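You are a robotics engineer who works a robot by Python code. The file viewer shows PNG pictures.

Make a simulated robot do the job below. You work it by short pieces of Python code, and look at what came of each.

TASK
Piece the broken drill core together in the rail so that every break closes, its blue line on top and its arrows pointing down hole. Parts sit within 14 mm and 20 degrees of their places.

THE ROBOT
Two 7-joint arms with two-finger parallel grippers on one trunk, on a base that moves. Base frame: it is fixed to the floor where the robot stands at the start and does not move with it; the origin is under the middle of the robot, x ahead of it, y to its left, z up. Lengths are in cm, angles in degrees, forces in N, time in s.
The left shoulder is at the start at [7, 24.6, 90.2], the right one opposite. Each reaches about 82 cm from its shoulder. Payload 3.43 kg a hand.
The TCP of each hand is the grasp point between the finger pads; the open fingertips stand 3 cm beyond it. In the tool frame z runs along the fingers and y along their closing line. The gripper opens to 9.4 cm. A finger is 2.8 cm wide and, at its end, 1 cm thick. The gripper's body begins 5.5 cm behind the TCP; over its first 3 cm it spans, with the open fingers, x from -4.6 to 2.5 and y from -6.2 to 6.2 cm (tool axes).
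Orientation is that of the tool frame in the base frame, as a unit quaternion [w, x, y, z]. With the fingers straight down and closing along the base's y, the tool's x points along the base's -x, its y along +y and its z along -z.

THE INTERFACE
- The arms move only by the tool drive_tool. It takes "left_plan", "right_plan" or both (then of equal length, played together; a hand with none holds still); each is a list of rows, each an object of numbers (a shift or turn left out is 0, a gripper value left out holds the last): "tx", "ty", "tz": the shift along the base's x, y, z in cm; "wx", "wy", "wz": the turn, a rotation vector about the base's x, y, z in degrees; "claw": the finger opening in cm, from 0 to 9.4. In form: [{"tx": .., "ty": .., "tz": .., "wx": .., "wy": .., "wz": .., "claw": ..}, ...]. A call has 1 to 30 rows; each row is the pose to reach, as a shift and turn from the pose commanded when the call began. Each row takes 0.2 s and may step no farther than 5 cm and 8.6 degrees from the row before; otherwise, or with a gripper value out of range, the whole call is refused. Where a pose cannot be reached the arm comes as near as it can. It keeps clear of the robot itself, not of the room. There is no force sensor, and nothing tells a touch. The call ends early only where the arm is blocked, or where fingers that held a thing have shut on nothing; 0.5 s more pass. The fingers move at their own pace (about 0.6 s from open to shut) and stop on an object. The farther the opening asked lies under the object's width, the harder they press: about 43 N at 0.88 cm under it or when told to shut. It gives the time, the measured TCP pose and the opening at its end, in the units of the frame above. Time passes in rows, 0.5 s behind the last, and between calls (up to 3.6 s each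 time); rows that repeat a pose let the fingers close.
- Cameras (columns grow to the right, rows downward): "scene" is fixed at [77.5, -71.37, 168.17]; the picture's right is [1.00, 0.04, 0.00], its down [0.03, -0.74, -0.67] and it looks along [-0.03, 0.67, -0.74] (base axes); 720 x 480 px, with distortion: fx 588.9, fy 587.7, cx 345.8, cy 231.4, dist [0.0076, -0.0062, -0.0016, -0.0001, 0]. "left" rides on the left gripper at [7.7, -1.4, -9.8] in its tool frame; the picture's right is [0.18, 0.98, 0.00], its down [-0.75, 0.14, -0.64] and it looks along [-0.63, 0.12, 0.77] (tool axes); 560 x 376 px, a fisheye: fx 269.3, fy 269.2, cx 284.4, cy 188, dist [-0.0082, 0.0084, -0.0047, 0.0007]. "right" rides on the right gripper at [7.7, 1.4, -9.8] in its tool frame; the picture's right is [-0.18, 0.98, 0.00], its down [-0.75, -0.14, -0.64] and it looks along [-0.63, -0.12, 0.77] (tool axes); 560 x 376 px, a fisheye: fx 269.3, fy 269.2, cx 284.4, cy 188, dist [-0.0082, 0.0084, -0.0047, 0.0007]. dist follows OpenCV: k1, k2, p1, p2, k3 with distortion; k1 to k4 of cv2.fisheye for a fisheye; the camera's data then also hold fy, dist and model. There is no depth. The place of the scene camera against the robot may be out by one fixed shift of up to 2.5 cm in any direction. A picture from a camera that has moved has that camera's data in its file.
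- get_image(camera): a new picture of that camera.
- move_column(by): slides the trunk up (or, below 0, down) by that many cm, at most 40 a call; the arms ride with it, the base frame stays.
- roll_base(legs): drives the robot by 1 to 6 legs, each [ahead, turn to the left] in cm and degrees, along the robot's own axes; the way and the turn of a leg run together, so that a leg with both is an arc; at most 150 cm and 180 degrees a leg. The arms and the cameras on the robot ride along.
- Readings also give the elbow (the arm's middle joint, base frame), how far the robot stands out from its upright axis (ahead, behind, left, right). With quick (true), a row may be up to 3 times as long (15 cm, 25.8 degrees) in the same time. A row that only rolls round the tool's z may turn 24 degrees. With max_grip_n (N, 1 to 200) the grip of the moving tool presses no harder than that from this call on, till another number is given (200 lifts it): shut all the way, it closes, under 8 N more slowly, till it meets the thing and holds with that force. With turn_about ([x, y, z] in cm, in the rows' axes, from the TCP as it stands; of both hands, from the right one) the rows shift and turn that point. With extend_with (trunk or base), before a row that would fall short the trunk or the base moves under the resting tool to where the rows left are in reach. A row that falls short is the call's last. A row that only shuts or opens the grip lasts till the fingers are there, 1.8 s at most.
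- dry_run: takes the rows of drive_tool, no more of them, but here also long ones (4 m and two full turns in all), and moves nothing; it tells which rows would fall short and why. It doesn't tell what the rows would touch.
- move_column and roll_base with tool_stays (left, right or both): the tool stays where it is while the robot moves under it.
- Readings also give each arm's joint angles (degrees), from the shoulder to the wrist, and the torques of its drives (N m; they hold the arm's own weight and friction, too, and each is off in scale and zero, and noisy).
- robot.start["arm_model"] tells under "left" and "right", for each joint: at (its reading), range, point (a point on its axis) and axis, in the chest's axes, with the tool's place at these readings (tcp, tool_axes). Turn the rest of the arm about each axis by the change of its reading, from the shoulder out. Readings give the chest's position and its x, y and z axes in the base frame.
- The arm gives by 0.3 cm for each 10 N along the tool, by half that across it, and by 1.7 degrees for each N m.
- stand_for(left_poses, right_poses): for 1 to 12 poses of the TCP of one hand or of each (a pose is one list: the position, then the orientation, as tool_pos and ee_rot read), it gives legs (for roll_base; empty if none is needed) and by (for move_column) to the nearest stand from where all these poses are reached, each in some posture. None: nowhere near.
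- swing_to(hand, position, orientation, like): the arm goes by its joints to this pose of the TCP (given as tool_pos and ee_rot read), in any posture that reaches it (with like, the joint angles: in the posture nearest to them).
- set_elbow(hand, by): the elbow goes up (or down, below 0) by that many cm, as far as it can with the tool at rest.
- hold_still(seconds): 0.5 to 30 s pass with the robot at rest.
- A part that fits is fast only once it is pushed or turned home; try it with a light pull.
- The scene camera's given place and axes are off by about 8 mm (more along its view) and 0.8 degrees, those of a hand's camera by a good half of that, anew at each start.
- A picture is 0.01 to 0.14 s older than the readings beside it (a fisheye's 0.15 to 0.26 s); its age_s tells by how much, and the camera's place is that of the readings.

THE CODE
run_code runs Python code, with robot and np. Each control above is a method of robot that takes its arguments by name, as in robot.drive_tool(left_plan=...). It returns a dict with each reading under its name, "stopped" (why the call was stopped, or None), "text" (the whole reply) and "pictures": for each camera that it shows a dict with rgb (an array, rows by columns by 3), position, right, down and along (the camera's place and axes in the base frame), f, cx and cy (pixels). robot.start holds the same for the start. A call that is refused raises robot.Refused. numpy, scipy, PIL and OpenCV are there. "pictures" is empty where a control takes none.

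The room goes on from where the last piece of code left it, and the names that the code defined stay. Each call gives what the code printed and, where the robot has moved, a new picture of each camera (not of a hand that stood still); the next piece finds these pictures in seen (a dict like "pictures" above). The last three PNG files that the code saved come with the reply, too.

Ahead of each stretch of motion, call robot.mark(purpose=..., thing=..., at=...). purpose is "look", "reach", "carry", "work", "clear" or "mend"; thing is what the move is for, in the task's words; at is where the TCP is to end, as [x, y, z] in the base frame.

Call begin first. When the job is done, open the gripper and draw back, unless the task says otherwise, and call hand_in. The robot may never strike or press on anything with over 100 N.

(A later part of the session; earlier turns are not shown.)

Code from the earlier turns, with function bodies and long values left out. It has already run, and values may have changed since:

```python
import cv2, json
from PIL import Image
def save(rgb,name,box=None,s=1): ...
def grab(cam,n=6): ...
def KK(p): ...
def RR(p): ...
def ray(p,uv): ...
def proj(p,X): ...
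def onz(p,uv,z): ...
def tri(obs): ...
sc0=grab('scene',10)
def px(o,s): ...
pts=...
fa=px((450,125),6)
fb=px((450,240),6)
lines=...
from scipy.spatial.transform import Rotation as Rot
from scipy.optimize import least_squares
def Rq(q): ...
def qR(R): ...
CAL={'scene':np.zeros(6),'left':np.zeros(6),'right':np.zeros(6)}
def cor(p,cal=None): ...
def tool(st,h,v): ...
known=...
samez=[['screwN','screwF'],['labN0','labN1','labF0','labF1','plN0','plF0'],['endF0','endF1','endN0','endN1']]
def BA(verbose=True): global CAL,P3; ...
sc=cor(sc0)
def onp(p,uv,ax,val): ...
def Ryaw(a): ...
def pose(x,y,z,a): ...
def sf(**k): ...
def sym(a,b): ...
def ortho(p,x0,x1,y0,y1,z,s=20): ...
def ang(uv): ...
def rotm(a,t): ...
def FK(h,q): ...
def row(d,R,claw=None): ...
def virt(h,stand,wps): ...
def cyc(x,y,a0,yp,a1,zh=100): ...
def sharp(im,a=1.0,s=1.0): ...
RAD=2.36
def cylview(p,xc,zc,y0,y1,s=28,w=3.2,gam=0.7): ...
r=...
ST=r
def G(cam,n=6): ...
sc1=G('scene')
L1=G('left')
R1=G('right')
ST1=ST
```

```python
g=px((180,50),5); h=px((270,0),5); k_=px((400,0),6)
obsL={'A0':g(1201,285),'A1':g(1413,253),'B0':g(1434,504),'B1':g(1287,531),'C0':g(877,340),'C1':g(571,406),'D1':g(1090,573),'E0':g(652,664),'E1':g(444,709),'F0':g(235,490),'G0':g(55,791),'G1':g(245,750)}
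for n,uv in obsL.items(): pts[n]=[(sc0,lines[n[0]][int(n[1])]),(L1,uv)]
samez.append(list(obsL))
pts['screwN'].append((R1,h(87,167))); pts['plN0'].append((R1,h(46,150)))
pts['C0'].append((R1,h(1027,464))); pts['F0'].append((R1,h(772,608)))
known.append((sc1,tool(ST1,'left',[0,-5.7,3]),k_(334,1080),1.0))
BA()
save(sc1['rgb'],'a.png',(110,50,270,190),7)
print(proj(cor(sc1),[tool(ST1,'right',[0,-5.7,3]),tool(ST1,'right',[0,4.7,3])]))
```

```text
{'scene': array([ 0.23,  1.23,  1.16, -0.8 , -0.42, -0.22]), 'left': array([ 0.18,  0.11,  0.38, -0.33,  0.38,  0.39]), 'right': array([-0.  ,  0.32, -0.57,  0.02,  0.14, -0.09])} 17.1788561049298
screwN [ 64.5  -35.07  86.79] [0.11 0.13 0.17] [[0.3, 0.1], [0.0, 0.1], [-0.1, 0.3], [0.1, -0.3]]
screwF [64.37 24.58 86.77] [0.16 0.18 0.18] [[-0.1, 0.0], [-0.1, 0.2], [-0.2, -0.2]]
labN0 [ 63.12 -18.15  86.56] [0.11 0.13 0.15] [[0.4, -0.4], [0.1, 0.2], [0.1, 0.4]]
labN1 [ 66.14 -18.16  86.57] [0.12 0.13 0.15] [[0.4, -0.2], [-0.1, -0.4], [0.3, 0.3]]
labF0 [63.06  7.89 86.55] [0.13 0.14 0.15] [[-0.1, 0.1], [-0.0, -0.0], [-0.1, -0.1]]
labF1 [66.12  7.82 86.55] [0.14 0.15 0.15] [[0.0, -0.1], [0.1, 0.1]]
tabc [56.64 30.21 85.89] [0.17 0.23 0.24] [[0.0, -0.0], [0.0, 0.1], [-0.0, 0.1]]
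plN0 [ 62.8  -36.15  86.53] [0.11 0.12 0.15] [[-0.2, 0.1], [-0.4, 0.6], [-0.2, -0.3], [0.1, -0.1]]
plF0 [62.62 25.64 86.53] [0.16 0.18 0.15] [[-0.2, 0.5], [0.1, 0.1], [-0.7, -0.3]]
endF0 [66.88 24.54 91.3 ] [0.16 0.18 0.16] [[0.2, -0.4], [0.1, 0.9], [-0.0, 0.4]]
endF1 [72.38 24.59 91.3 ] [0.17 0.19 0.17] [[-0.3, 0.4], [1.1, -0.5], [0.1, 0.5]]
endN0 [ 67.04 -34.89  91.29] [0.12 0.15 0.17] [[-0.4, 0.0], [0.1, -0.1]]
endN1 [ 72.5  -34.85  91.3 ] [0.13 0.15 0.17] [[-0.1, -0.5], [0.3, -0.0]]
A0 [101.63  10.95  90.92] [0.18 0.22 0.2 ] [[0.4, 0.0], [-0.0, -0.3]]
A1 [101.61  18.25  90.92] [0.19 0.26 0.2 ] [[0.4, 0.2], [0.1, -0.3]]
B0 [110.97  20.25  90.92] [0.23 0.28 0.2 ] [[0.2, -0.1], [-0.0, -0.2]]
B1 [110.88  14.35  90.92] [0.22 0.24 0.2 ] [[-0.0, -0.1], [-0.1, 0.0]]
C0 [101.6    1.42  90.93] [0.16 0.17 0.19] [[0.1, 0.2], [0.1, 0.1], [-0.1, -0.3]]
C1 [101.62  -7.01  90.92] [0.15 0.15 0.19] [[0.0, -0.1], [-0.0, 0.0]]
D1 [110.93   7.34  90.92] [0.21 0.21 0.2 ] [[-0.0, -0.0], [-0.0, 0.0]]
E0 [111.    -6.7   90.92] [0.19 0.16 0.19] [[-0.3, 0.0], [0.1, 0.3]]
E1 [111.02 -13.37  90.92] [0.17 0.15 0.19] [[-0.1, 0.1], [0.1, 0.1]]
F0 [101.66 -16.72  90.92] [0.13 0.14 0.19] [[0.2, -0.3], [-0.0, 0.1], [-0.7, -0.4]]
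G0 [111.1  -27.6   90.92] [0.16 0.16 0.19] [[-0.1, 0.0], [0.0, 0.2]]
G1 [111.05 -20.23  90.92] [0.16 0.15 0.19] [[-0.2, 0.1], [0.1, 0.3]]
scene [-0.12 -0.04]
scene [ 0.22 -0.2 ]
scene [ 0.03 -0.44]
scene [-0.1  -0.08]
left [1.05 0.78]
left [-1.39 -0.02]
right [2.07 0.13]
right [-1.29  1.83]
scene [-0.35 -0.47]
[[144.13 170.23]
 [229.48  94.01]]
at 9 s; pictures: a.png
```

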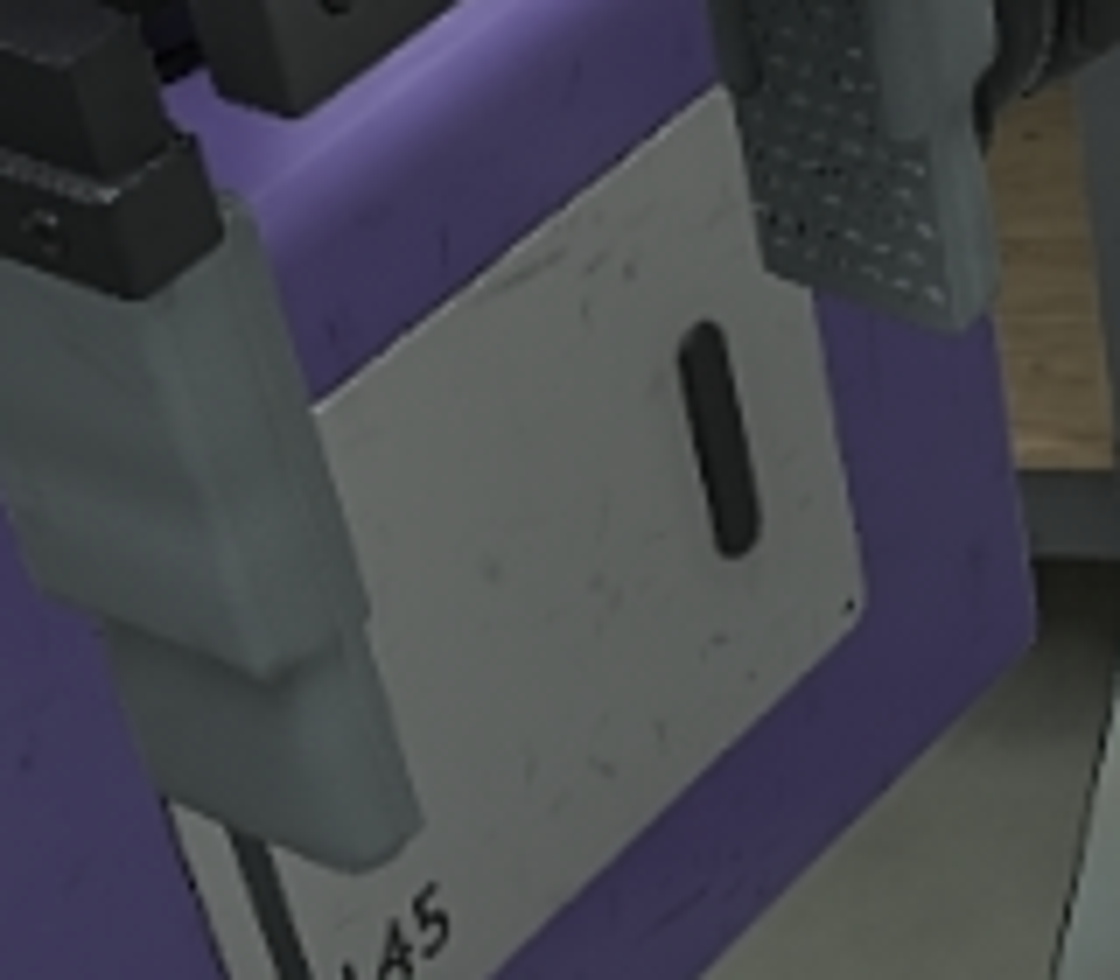

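```python
g=px((110,50),7)
known+= [(sc1,tool(ST1,'right',[0,-5.7,3]),g(250,835),2.0),(sc1,tool(ST1,'right',[0,4.7,3]),g(860,304),2.0)]
BA(False); print(CAL,{k:P3[k] for k in ['D1','C0','endN0','endN1']})
CMD={h:[np.array(ST[h+'_tool_pos'],float),Rq(ST[h+'_ee_rot'])] for h in ('left','right')}
YAW={'left':-25.4,'right':-25.3}
def plan(h,wps,vmax=4.2,wmax=8.3,blend=2.5,claw=None,slow_end=None,slow_start=None,acc=1.4):
    """wps: (x,y,z,yaw); rounded corners, eased speed. claw=(from,to,f0,f1)"""
    p0,R0_=CMD[h]; W=np.array([list(p0)+[YAW[h]]]+[list(w) for w in wps],float)
    sc_=np.array([1,1,1,vmax/wmax])
    def ln(d): return np.maximum(np.linalg.norm(d[...,:3],axis=-1),np.abs(d[...,3])*sc_[3])
    P=[W[0]]
    for i in range(1,len(W)-1):
        a,b,c=W[i-1:i+2]; la,lc=ln(b-a),ln(c-b)
        s=b+(a-b)*min(blend/la,.5); e=b+(c-b)*min(blend/lc,.5)
        for t in np.linspace(0,1,12): P.append((1-t)**2*s+2*t*(1-t)*b+t*t*e)
    P.append(W[-1]); P=np.array(P); s=np.r_[0,np.cumsum(ln(np.diff(P,axis=0))+1e-9)]; L=s[-1]
    u=np.linspace(0,L,2001); m=(u[1:]+u[:-1])/2
    v=np.minimum(vmax,np.sqrt(2*acc*np.minimum(m,L-m)))
    if slow_end: v=np.minimum(v,np.sqrt(slow_end[1]**2+2*acc*np.maximum(L-m-slow_end[0],0)))
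    if slow_start: v=np.minimum(v,np.sqrt(slow_start[1]**2+2*acc*np.maximum(m-slow_start[0],0)))
    T=np.r_[0,np.cumsum(np.diff(u)/v)]; n=int(np.ceil(T[-1]))
    us=np.interp(np.arange(1,n+1)/n*T[-1],T,u)
    Q=np.stack([np.interp(us,s,P[:,j]) for j in range(4)],1)
    E=(R0_*Ryaw(YAW[h]).inv()).as_rotvec(); rows=[]
    for i,q in enumerate(Q):
        f=(i+1)/n
        R=Rot.from_rotvec(E*(1-f))*Ryaw(q[3]); w=np.degrees((R*R0_.inv()).as_rotvec())
        d=q[3]-YAW[h]
        if abs(d)>150 and w[2]*d<0: a=np.linalg.norm(w); w=-w/a*(360-a)
        c=None
        if claw: c=claw[1] if f>=claw[2] else None
        rows.append(row(q[:3]-p0,w,c))
    return rows,Q
def go(h,wps,dry=False,extra=None,**k):
    global ST
    kw={}
    if 'max_grip_n' in k: kw['max_grip_n']=k.pop('max_grip_n')
    rows,Q=plan(h,wps,**k)
    for c in (extra or []): rows.append(dict(rows[-1],claw=c))
    assert len(rows)<=30,len(rows)
    t=robot.dry_run(**{h+'_plan':rows})['text']
    if dry or t!='every row is in reach':
        print(len(rows),t); 
        if dry: return Q
        raise RuntimeError('not in reach')
    r=robot.drive_tool(**{h+'_plan':rows},**kw); ST=r
    if r['stopped']:
        print(r['text']); raise RuntimeError(r['stopped'])
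    CMD[h]=[Q[-1,:3].copy(),Ryaw(Q[-1,3])]; YAW[h]=Q[-1,3]
    rep(h); return r
def rep(h):
    r=ST; e=np.degrees((Rq(r[h+'_ee_rot'])*CMD[h][1].inv()).as_rotvec())
    print('t',r['t'],h,'pos',r[h+'_tool_pos'],'err',np.array(r[h+'_tool_pos'])-CMD[h][0],'rot err',e,'gap',r[h+'_finger_gap'],'\n  q',r[h+'_joint angles'],'tau',r[h+'_joint torques'],'elbow',r[h+'_elbow'],'chest',r['chest position'])
robot.mark(purpose='reach',thing='yellow and purple core piece',at=[110.9,3.75,91.0])
go('left',[(110.9,3.75,98.5,90)],claw=(9.4,7.4,0.3))
```

```text
{'scene': array([ 0.03,  1.33,  1.16, -0.75, -0.3 , -0.25]), 'left': array([ 0.18,  0.12,  0.34, -0.36,  0.4 ,  0.42]), 'right': array([-0.01,  0.33, -0.58,  0.03,  0.14, -0.07])} {'D1': array([110.97,   7.37,  90.93]), 'C0': array([101.63,   1.43,  90.94]), 'endN0': array([ 67.03, -34.9 ,  91.29]), 'endN1': array([ 72.48, -34.86,  91.31])}
t 12.4 left pos [110.86, 3.73, 98.45] err [-0.04 -0.02 -0.05] rot err [-0.16  0.    0.24] gap 7.41 
  q [124.4, 0.1, -19.1, 64.4, 38.3, -73.8, 116.7] tau [17.51, -1.8, -0.79, -8.36, -0.47, -0.08, -0.01] elbow [79.61, 8.2, 130.5] chest [39.68, -1.31, 116.08]
at 12 s; pictures: scene, left
```

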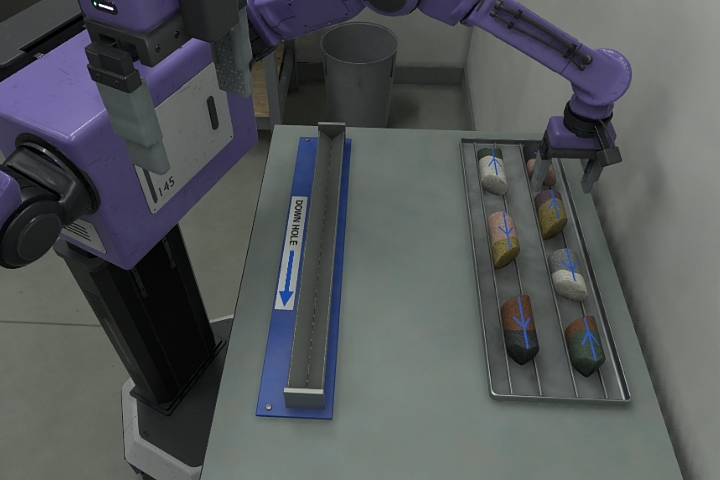

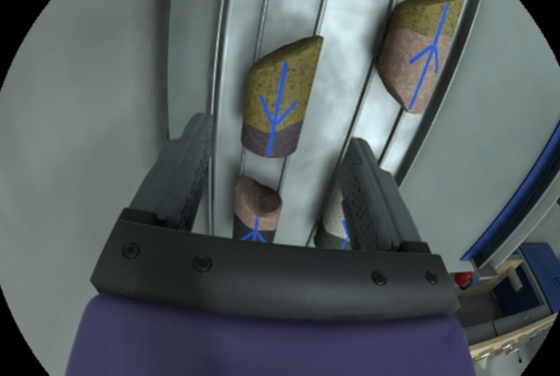

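```python
sc2=G('scene'); L2=G('left'); ST2=ST
def show(p,name,box,s,marks=None,gam=1.0):
    im=Image.fromarray((255*(np.clip(p['rgb'],0,255)/255)**gam).astype(np.uint8)).crop(box)
    im=np.array(im.resize((int(im.width*s),int(im.height*s)),Image.BICUBIC))
    if marks is not None:
        for uv in proj(cor(p),marks).reshape(-1,2):
            u,v=(uv+.5-box[:2])*s
            if abs(u)<1e4 and abs(v)<1e4: cv2.circle(im,(int(round(u)),int(round(v))),2,(255,0,0),-1)
    if name: Image.fromarray(im).save(name)
    return im
def tips(st,h):
    g=st[h+'_finger_gap']/2
    return [tool(st,h,[x,s*(g+t),3]) for x in(-1.4,1.4) for s in(-1,1) for t in (0,1)]
_=show(L2,'a.png',(180,0,480,250),4.5,[P3[k] for k in obsL]+tips(ST2,'left'))
_=show(sc2,'b.png',(515,130,625,245),10,[P3[k] for k in obsL]+tips(ST2,'left'),0.7)
```

```text
at 12 s; pictures: a.png, b.png
```

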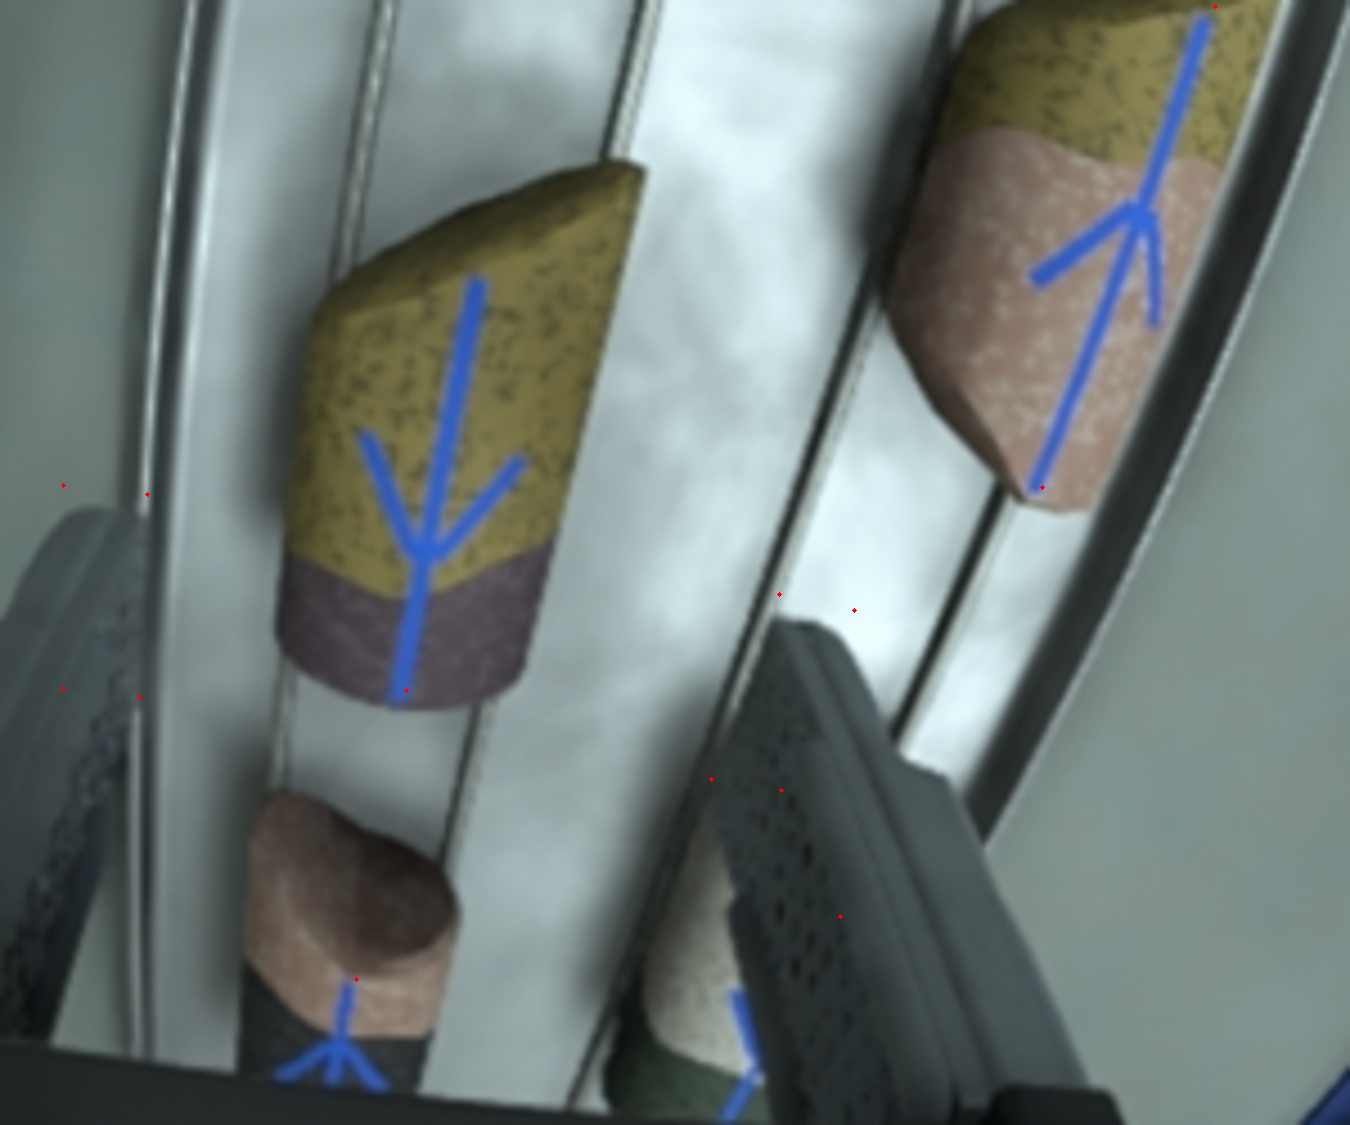

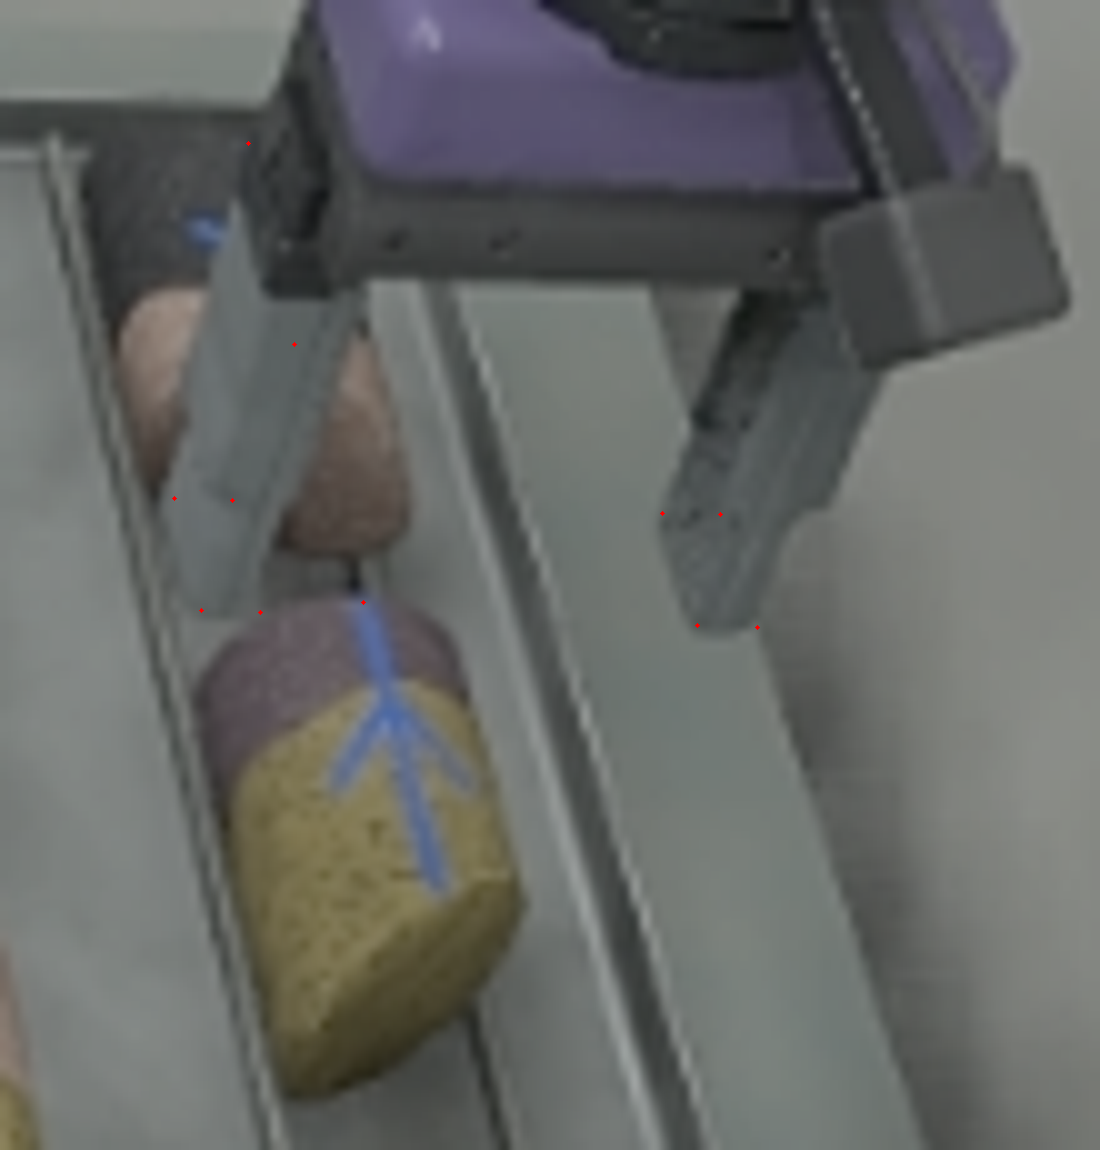

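```python
g=px((180,0),4.5); h_=px((515,130),10)
L2['sig']=1.0
pts['D0']=[(sc0,lines['D'][0]),(L2,g(479,278))]; samez[-1].append('D0')
for n,uv in {'D1':g(397,703),'C0':g(1033,492),'C1':g(1205,15),'B1':g(348,983)}.items(): pts[n].append((L2,uv))
known+=[(sc2,tool(ST2,'left',[1.3,4.2,3]),h_(222,617),1.0),(sc2,tool(ST2,'left',[1.3,-4.2,3]),h_(724,634),1.0)]
known=[(p,X,uv,(np.array([3,8]) if p['cam']!='scene' else s)) for p,X,uv,s in known]
BA(False); print(CAL)
for k in P3: print(k,P3[k],np.array([proj(cor(p),P3[k])-uv for p,uv in pts[k]]).round(1).tolist())
# cylinder from tangent rays
def fitcyl(obs,x0):
    def res(x):
        r=[]
        for p,uv in obs:
            c=cor(p); d=ray(c,uv)[[0,2]]; d/=np.linalg.norm(d); o=x[:2]-c['position'][[0,2]]
            r.append((abs(o[0]*d[1]-o[1]*d[0])-x[2]))
        return r
    o=least_squares(res,x0); return o.x,o.fun
g1=px((180,50),5)
print('D',fitcyl([(L2,g(300,400)),(L2,g(280,590)),(L2,g(617,300)),(L2,g(541,600)),(L1,g1(860,498)),(sc2,h_(228,860)),(sc2,h_(500,810))],[111,88.6,2.36]))
print('C',fitcyl([(L2,g(915,210)),(L2,g(1172,300)),(L1,g1(700,250)),(L1,g1(760,410)),(sc0,fa(240,660)),(sc0,fa(403,660))],[101.6,88.6,2.36]))
```

```text
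{'scene': array([-0.01,  1.36,  1.16, -0.69, -0.27, -0.33]), 'left': array([ 0.21,  0.11,  0.25, -0.4 ,  0.51,  0.42]), 'right': array([-0.01,  0.25, -0.62, -0.04,  0.2 , -0.08])}
screwN [ 64.52 -35.01  86.76] [[0.3, 0.1], [0.1, 0.1], [-0.1, 0.3], [0.1, -0.3]]
screwF [64.4  24.74 86.75] [[-0.0, 0.0], [-0.1, 0.2], [-0.2, -0.2]]
labN0 [ 63.14 -18.09  86.55] [[0.4, -0.4], [0.1, 0.2], [0.1, 0.4]]
labN1 [ 66.17 -18.09  86.55] [[0.4, -0.2], [-0.1, -0.4], [0.3, 0.3]]
labF0 [63.08  7.99 86.53] [[0.0, 0.1], [-0.1, 0.0], [-0.1, -0.1]]
labF1 [66.15  7.92 86.54] [[0.1, -0.1], [0.1, 0.1]]
tabc [56.65 30.4  85.84] [[0.0, 0.0], [0.0, 0.0], [-0.1, 0.1]]
plN0 [ 62.82 -36.09  86.51] [[-0.2, 0.2], [-0.3, 0.6], [-0.3, -0.3], [0.1, -0.1]]
plF0 [62.65 25.8  86.52] [[-0.2, 0.5], [0.1, 0.2], [-0.8, -0.3]]
endF0 [66.9  24.69 91.3 ] [[0.3, -0.5], [0.1, 0.9], [0.0, 0.4]]
endF1 [72.43 24.75 91.3 ] [[-0.3, 0.3], [1.1, -0.5], [0.2, 0.5]]
endN0 [ 67.06 -34.85  91.29] [[-0.5, 0.1], [0.1, -0.2]]
endN1 [ 72.51 -34.8   91.3 ] [[-0.2, -0.5], [0.3, -0.1]]
A0 [101.68  11.13  90.96] [[0.3, -0.0], [-0.0, -0.2]]
A1 [101.66  18.47  90.96] [[0.2, 0.1], [0.1, -0.2]]
B0 [111.07  20.5   90.96] [[0.1, -0.1], [-0.1, -0.1]]
B1 [110.98  14.56  90.95] [[-0.0, -0.1], [-0.1, 0.1], [0.1, 0.2]]
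C0 [101.64   1.53  90.96] [[0.0, 0.3], [-0.1, 0.1], [-0.0, -0.3], [-0.1, 0.3]]
C1 [101.67  -6.88  90.95] [[0.0, -0.1], [0.0, 0.0], [0.1, -0.1]]
D1 [111.02   7.58  90.96] [[-0.1, -0.2], [0.3, 0.0], [0.0, -0.5]]
E0 [111.07  -6.57  90.95] [[-0.3, 0.1], [0.1, 0.3]]
E1 [111.08 -13.26  90.96] [[-0.1, 0.1], [0.1, 0.0]]
F0 [101.7  -16.63  90.95] [[0.2, -0.3], [-0.0, 0.1], [-0.7, -0.4]]
G0 [111.15 -27.52  90.95] [[-0.1, 0.0], [0.0, 0.1]]
G1 [111.11 -20.14  90.95] [[-0.2, 0.1], [0.1, 0.2]]
D0 [111.03   0.3   90.96] [[-0.2, 0.0], [-0.1, -0.0]]
D (array([111.02,  88.55,   2.35]), array([ 0.04, -0.04, -0.  , -0.01, -0.02,  0.03,  0.  ]))
C (array([101.69,  88.48,   2.34]), array([-0.  , -0.01,  0.07,  0.06, -0.07, -0.05]))
at 12 s; pictures: none, as the robot has not moved
```

```python
ZG=90.95
robot.mark(purpose='reach',thing='yellow and purple core piece',at=[111.03,3.93,ZG])
go('left',[(111.04,3.93,ZG,90)],vmax=2.5,acc=0.8,extra=[3.9])
sc3=G('scene'); L3=G('left'); ST3=ST
_=show(L3,'a.png',(130,0,430,260),4,[P3['D0'],P3['D1']]+tips(ST,'left'))
_=show(sc3,'b.png',(515,150,625,260),9,[P3['D0'],P3['D1']]+tips(ST,'left'),0.7)
```

```text
t 14.8 left pos [110.92, 3.94, 91.11] err [-0.12  0.01  0.16] rot err [-0.08 -0.08  0.  ] gap 4.7 
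  q [116.1, 1.0, -18.2, 62.5, 37.3, -65.9, 113.2] tau [17.03, -1.17, -1.03, -8.34, -0.39, -0.18, 0.08] elbow [82.21, 7.75, 126.52] chest [39.69, -1.3, 116.08]
at 15 s; pictures: scene, left, a.png, b.png
```

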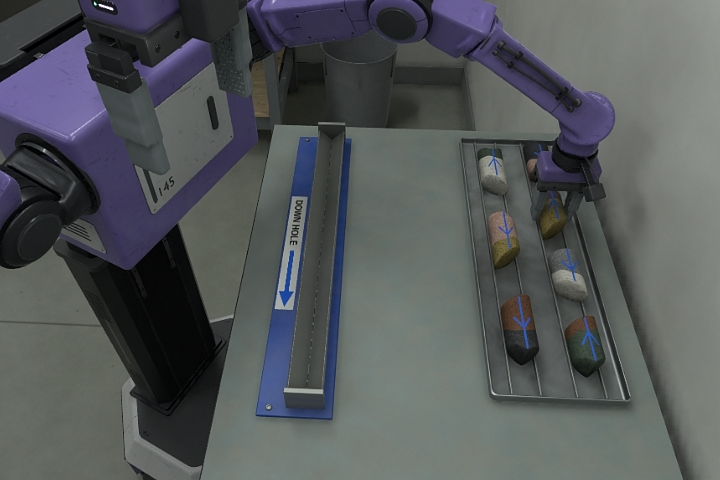

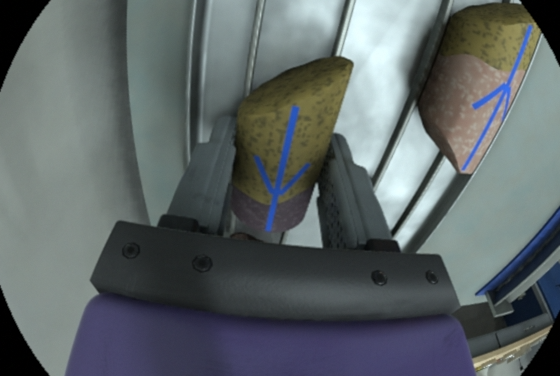

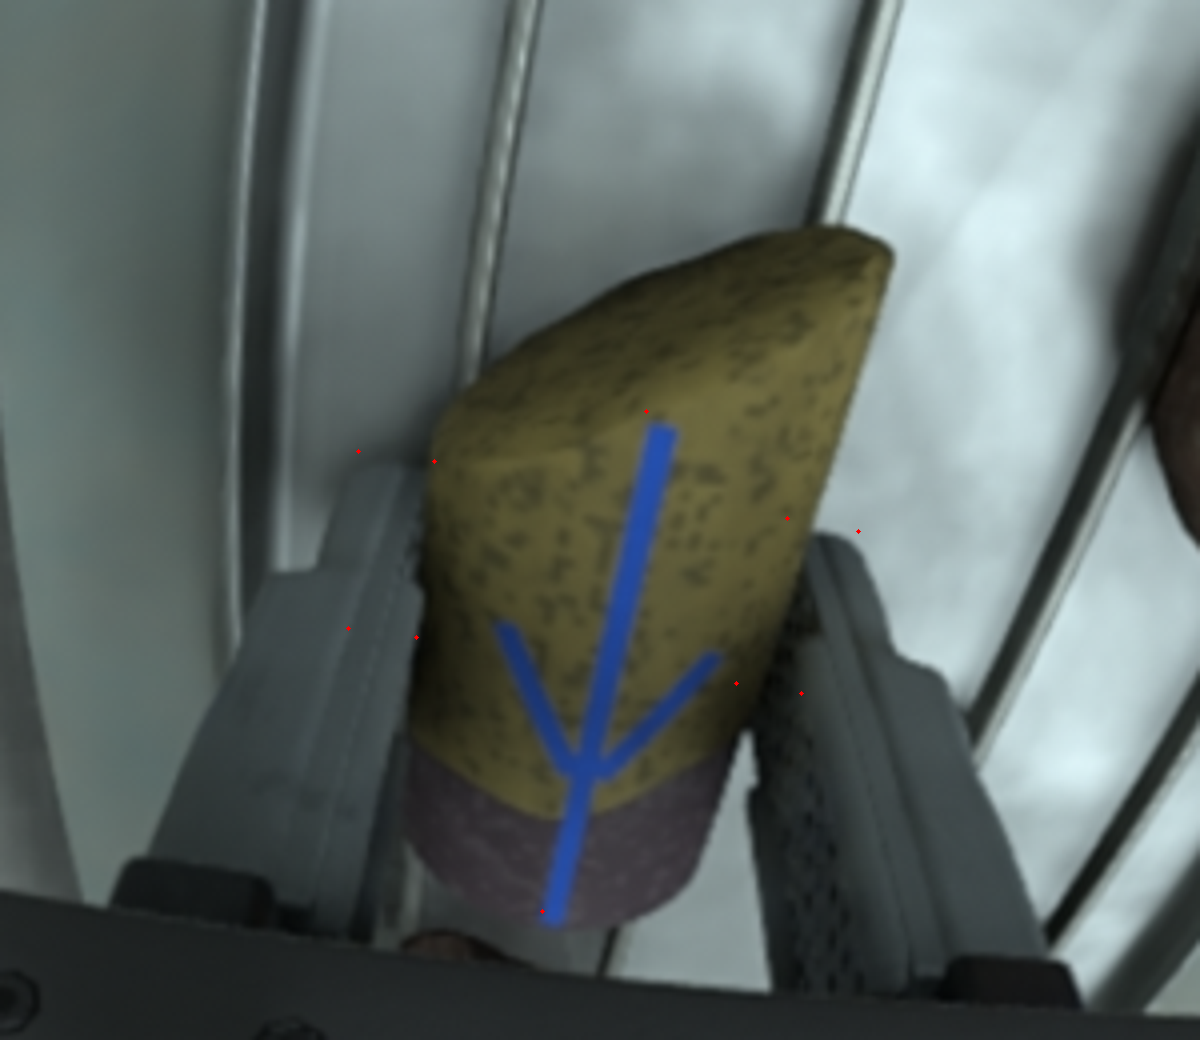

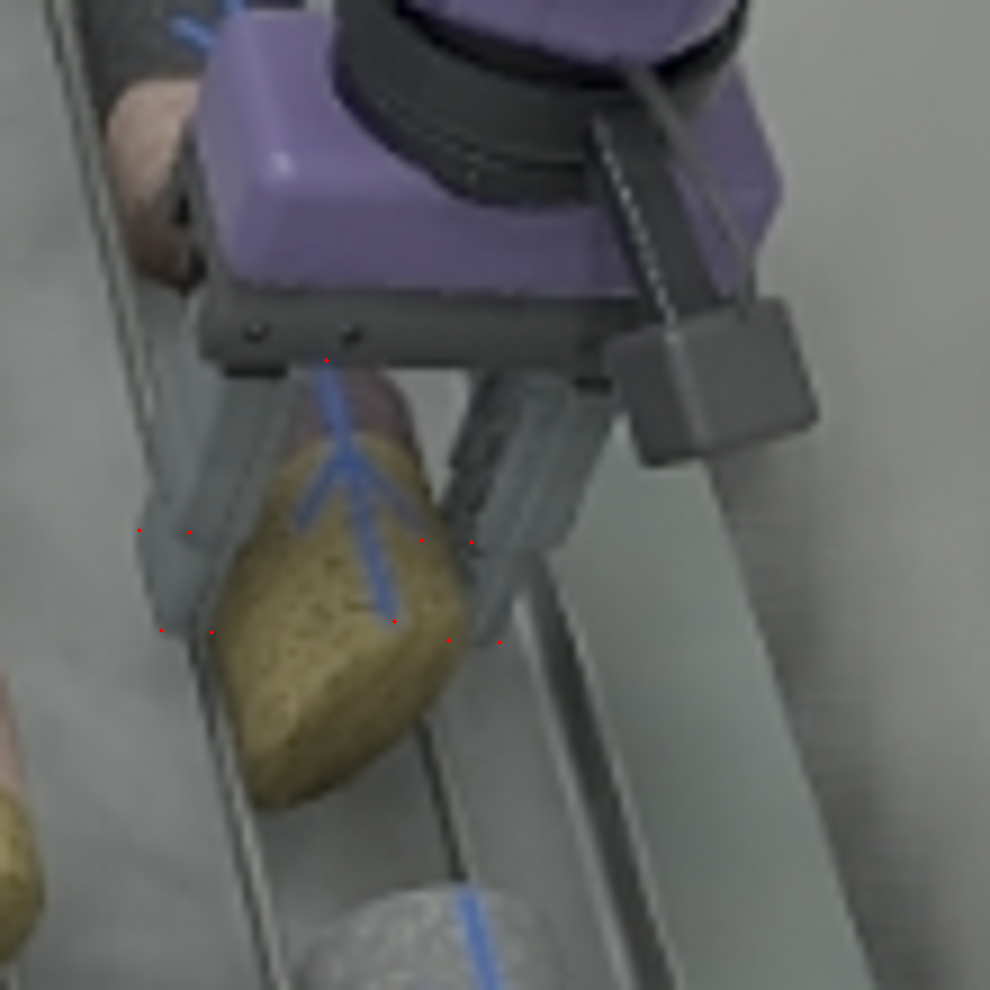

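```python
robot.mark(purpose='carry',thing='yellow and purple core piece',at=[69.77,-28.45,93.15])
go('left',[(111.04,3.93,99,90),(69.77,-28.45,99.5,-90),(69.77,-28.45,96,-90)],blend=3,acc=1.6,wmax=8.5)
sc4=G('scene'); L4=G('left'); R4=G('right'); ST4=ST
def railx(y): return 69.78+(y+35)*(-0.12/59.7)
def railmarks(ze=89.75,za=87.35):
    return [[railx(y)+dx,y,z] for y in np.arange(-34,24,2.) for dx,z in((-2.42,ze),(0,za),(2.42,ze))]
_=show(L4,'a.png',(100,0,460,260),4,railmarks()+[P3[k] for k in ('screwN','labN0','labN1','plN0','endN0','endN1')])
_=show(sc4,'b.png',(250,280,370,425),7,tips(ST,'left'),0.7)
```

```text
t 20.6 left pos [69.57, -28.58, 95.97] err [-0.2  -0.13 -0.03] rot err [ 0.08 -0.08  0.24] gap 4.7 
  q [131.4, -15.2, 53.0, 90.3, -21.1, -62.7, 25.4] tau [12.46, 8.73, 6.4, -7.95, -0.47, -0.08, 0.08] elbow [71.76, -0.29, 132.68] chest [39.69, -1.34, 116.07]
at 21 s; pictures: scene, left, a.png, b.png
```

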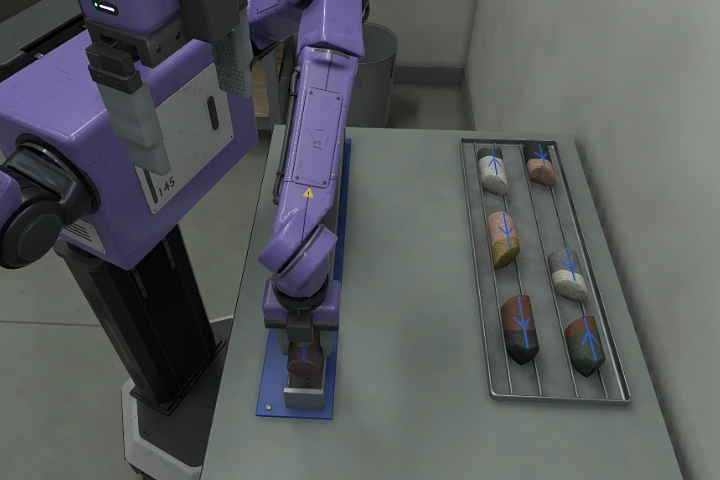

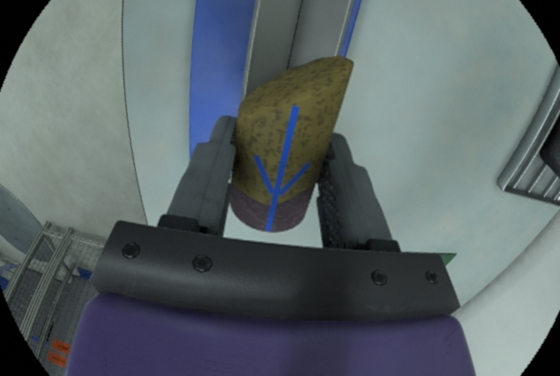

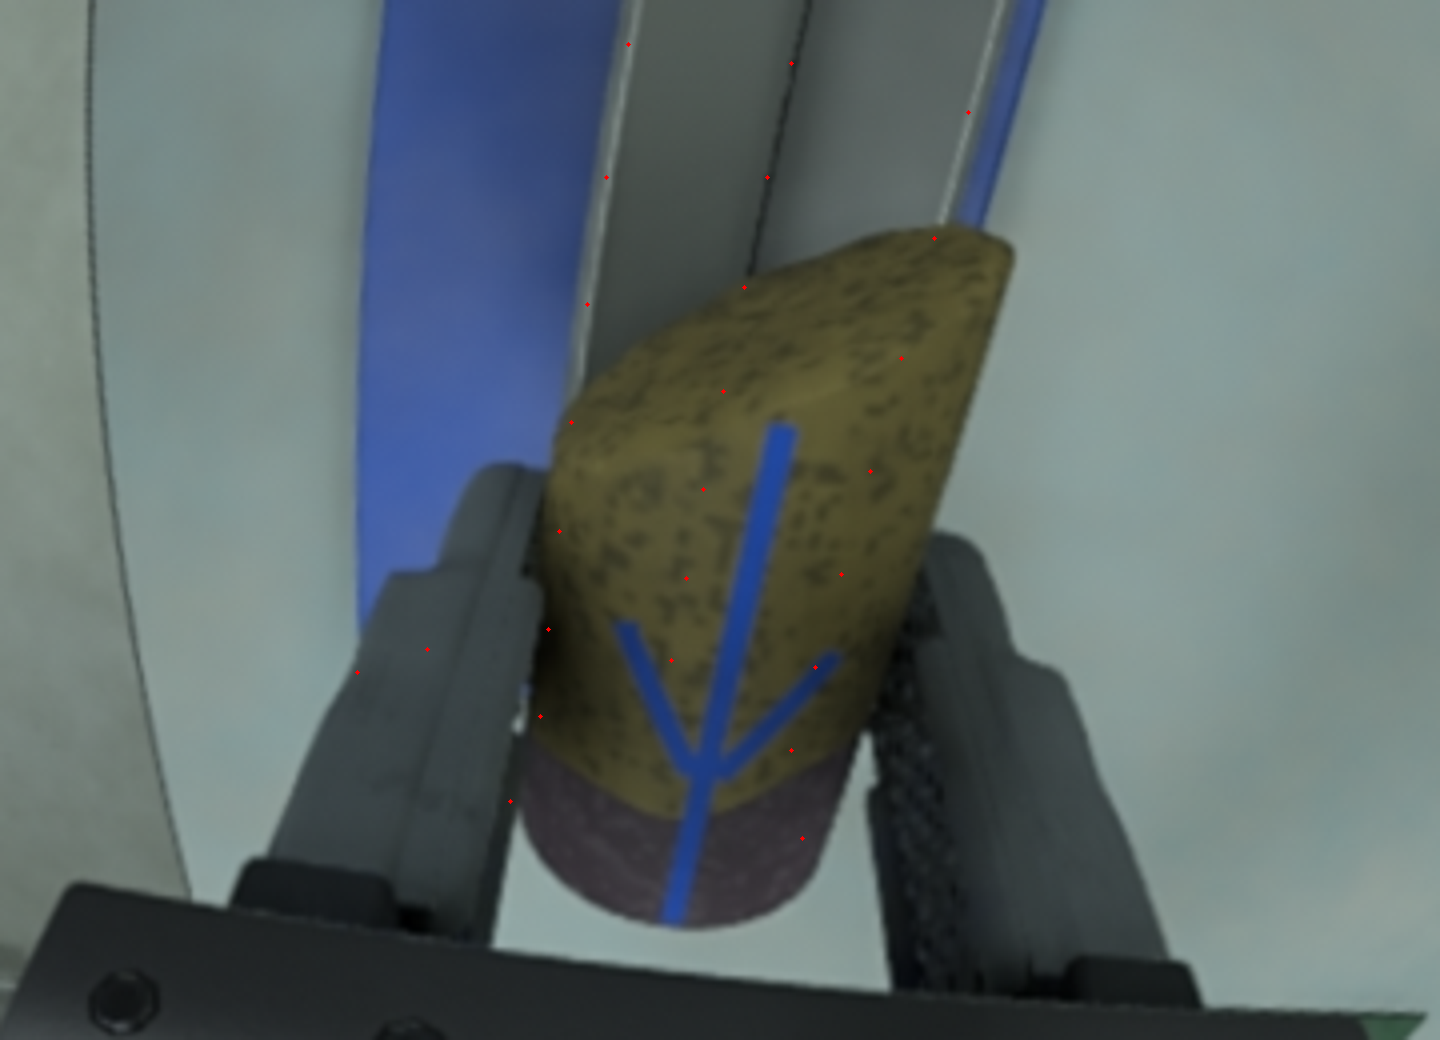

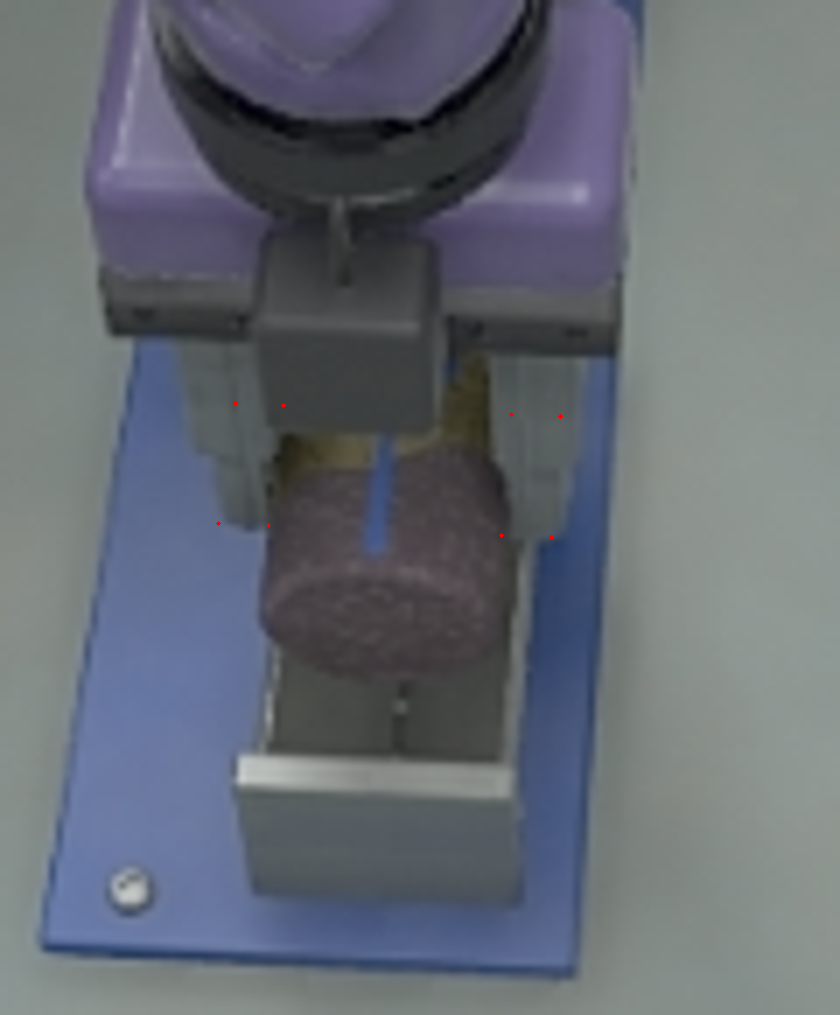

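```python
sc=cor(sc0)
g=px((250,280),7)
print('line end',onz(sc,g(376,554),95.87),'top rim',onz(sc,g(375,571),95.8),'bottom rim',onz(sc,g(385,680),91.12),'side',onz(sc,g(260,612),93.47))
for k,(a,b) in lines.items(): print(k,onz(sc,a,90.96),onz(sc,b,90.96))
print('tips F,G',onz(sc,[fb(430,750),fb(820,826)],86.2))
g=px((305,115),18); top=onz(sc,[g(236,172),g(722,182)],91.3); print(top); yF=top[:,1].mean()
print('V',onp(sc,[g(272,285),g(485,445),g(697,290)],1,yF))
g=px((270,365),15); print(onz(sc,[g(210,342),g(800,365)],91.3))
_=show(R4,'a.png',(290,0,400,80),10,None,0.7)
save(np.vstack([cylview(cor(L1),101.67,88.55,-30,24),cylview(cor(L1),111.05,88.55,-30,24),cylview(cor(L2),101.67,88.55,-30,24),cylview(cor(L2),111.03,88.55,-30,24),cylview(sc,101.67,88.55,-30,24),cylview(sc,111.05,88.55,-30,24)]),'b.png')
```

```text
line end [ 69.79 -32.16  95.87] top rim [ 69.8  -32.48  95.8 ] bottom rim [ 69.73 -32.32  91.12] side [ 67.37 -32.21  93.47]
A [101.63  11.12  90.96] [101.62  18.49  90.96]
B [111.05  20.47  90.96] [110.98  14.52  90.96]
C [101.65   1.6   90.96] [101.66  -6.92  90.96]
D [111.07   0.3   90.96] [111.03   7.51  90.96]
E [111.12  -6.56  90.96] [111.1  -13.24  90.96]
F [101.66 -16.71  90.96] [101.66 -26.04  90.96]
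G [111.16 -27.53  90.96] [111.14 -20.13  90.96]
tips F,G [[101.84 -26.06  86.2 ]
 [111.21 -27.7   86.2 ]]
[[66.91 24.07 91.3 ]
 [72.41 24.17 91.3 ]]
V [[67.26 24.12 89.66]
 [69.66 24.12 87.42]
 [72.13 24.12 89.79]]
[[ 67.01 -34.18  91.3 ]
 [ 72.45 -34.13  91.3 ]]
at 21 s; pictures: a.png, b.png
```

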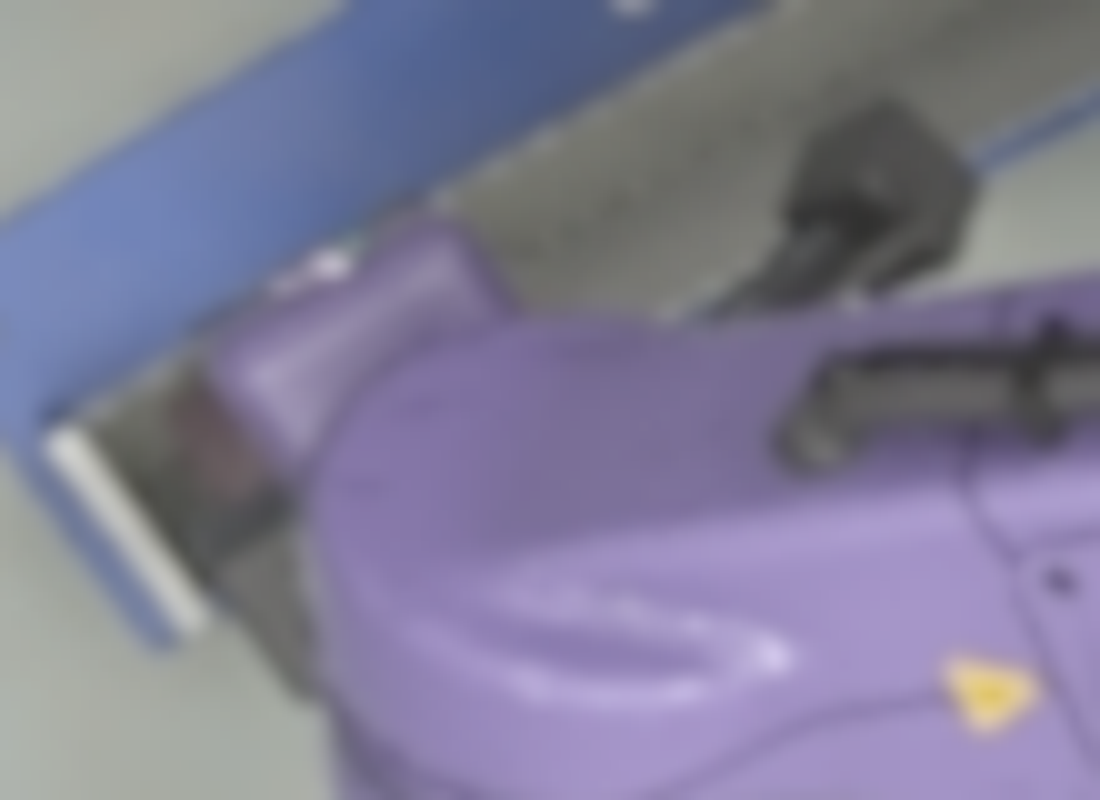

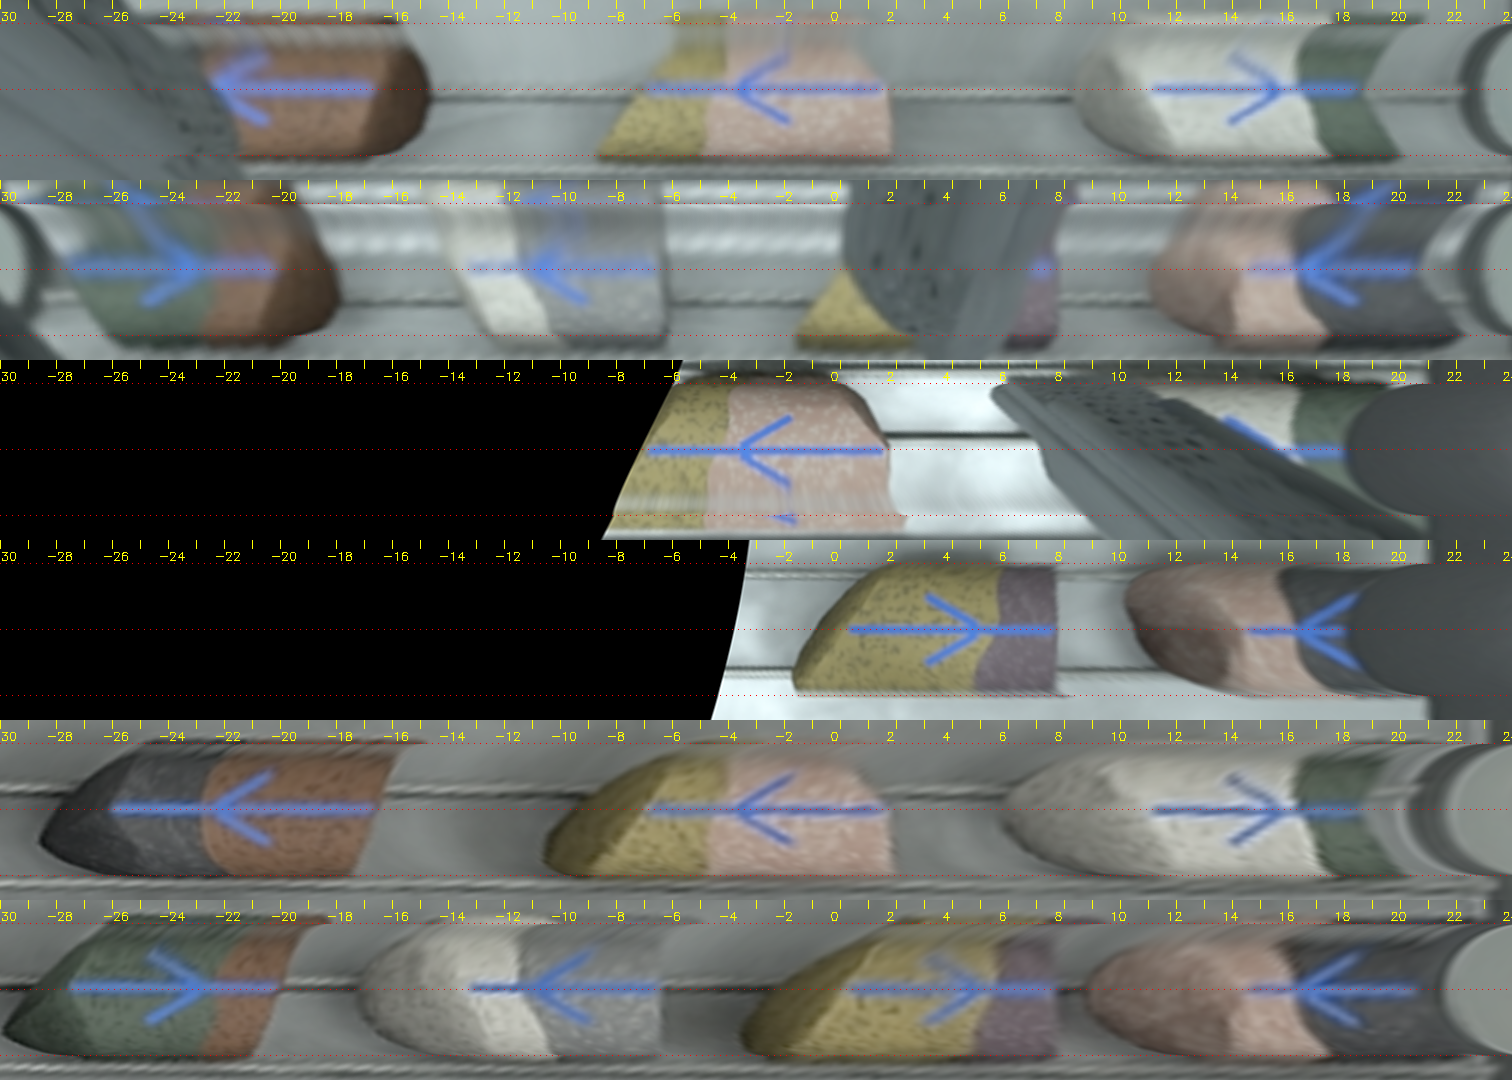

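```python
ZP=93.12
go('left',[(69.8,-28.42,ZP,-90)],vmax=1.5,acc=0.5,extra=[3.9,7.2])
sc5=G('scene'); L5=G('left')
_=show(L5,'a.png',(100,0,460,260),4,railmarks())
_=show(sc5,'b.png',(250,280,370,425),7,tips(ST,'left'),0.7)
```

```text
t 22.2 left pos [69.86, -28.44, 93.07] err [ 0.06 -0.02 -0.05] rot err [ 0.08 -0.08  0.24] gap 7.2 
  q [126.3, -15.3, 52.6, 89.8, -27.1, -61.2, 27.8] tau [11.1, 5.64, 6.01, -6.48, -0.38, -0.07, 0.05] elbow [72.93, -1.14, 131.05] chest [39.71, -1.31, 116.08]
at 22 s; pictures: scene, left, a.png, b.png
```

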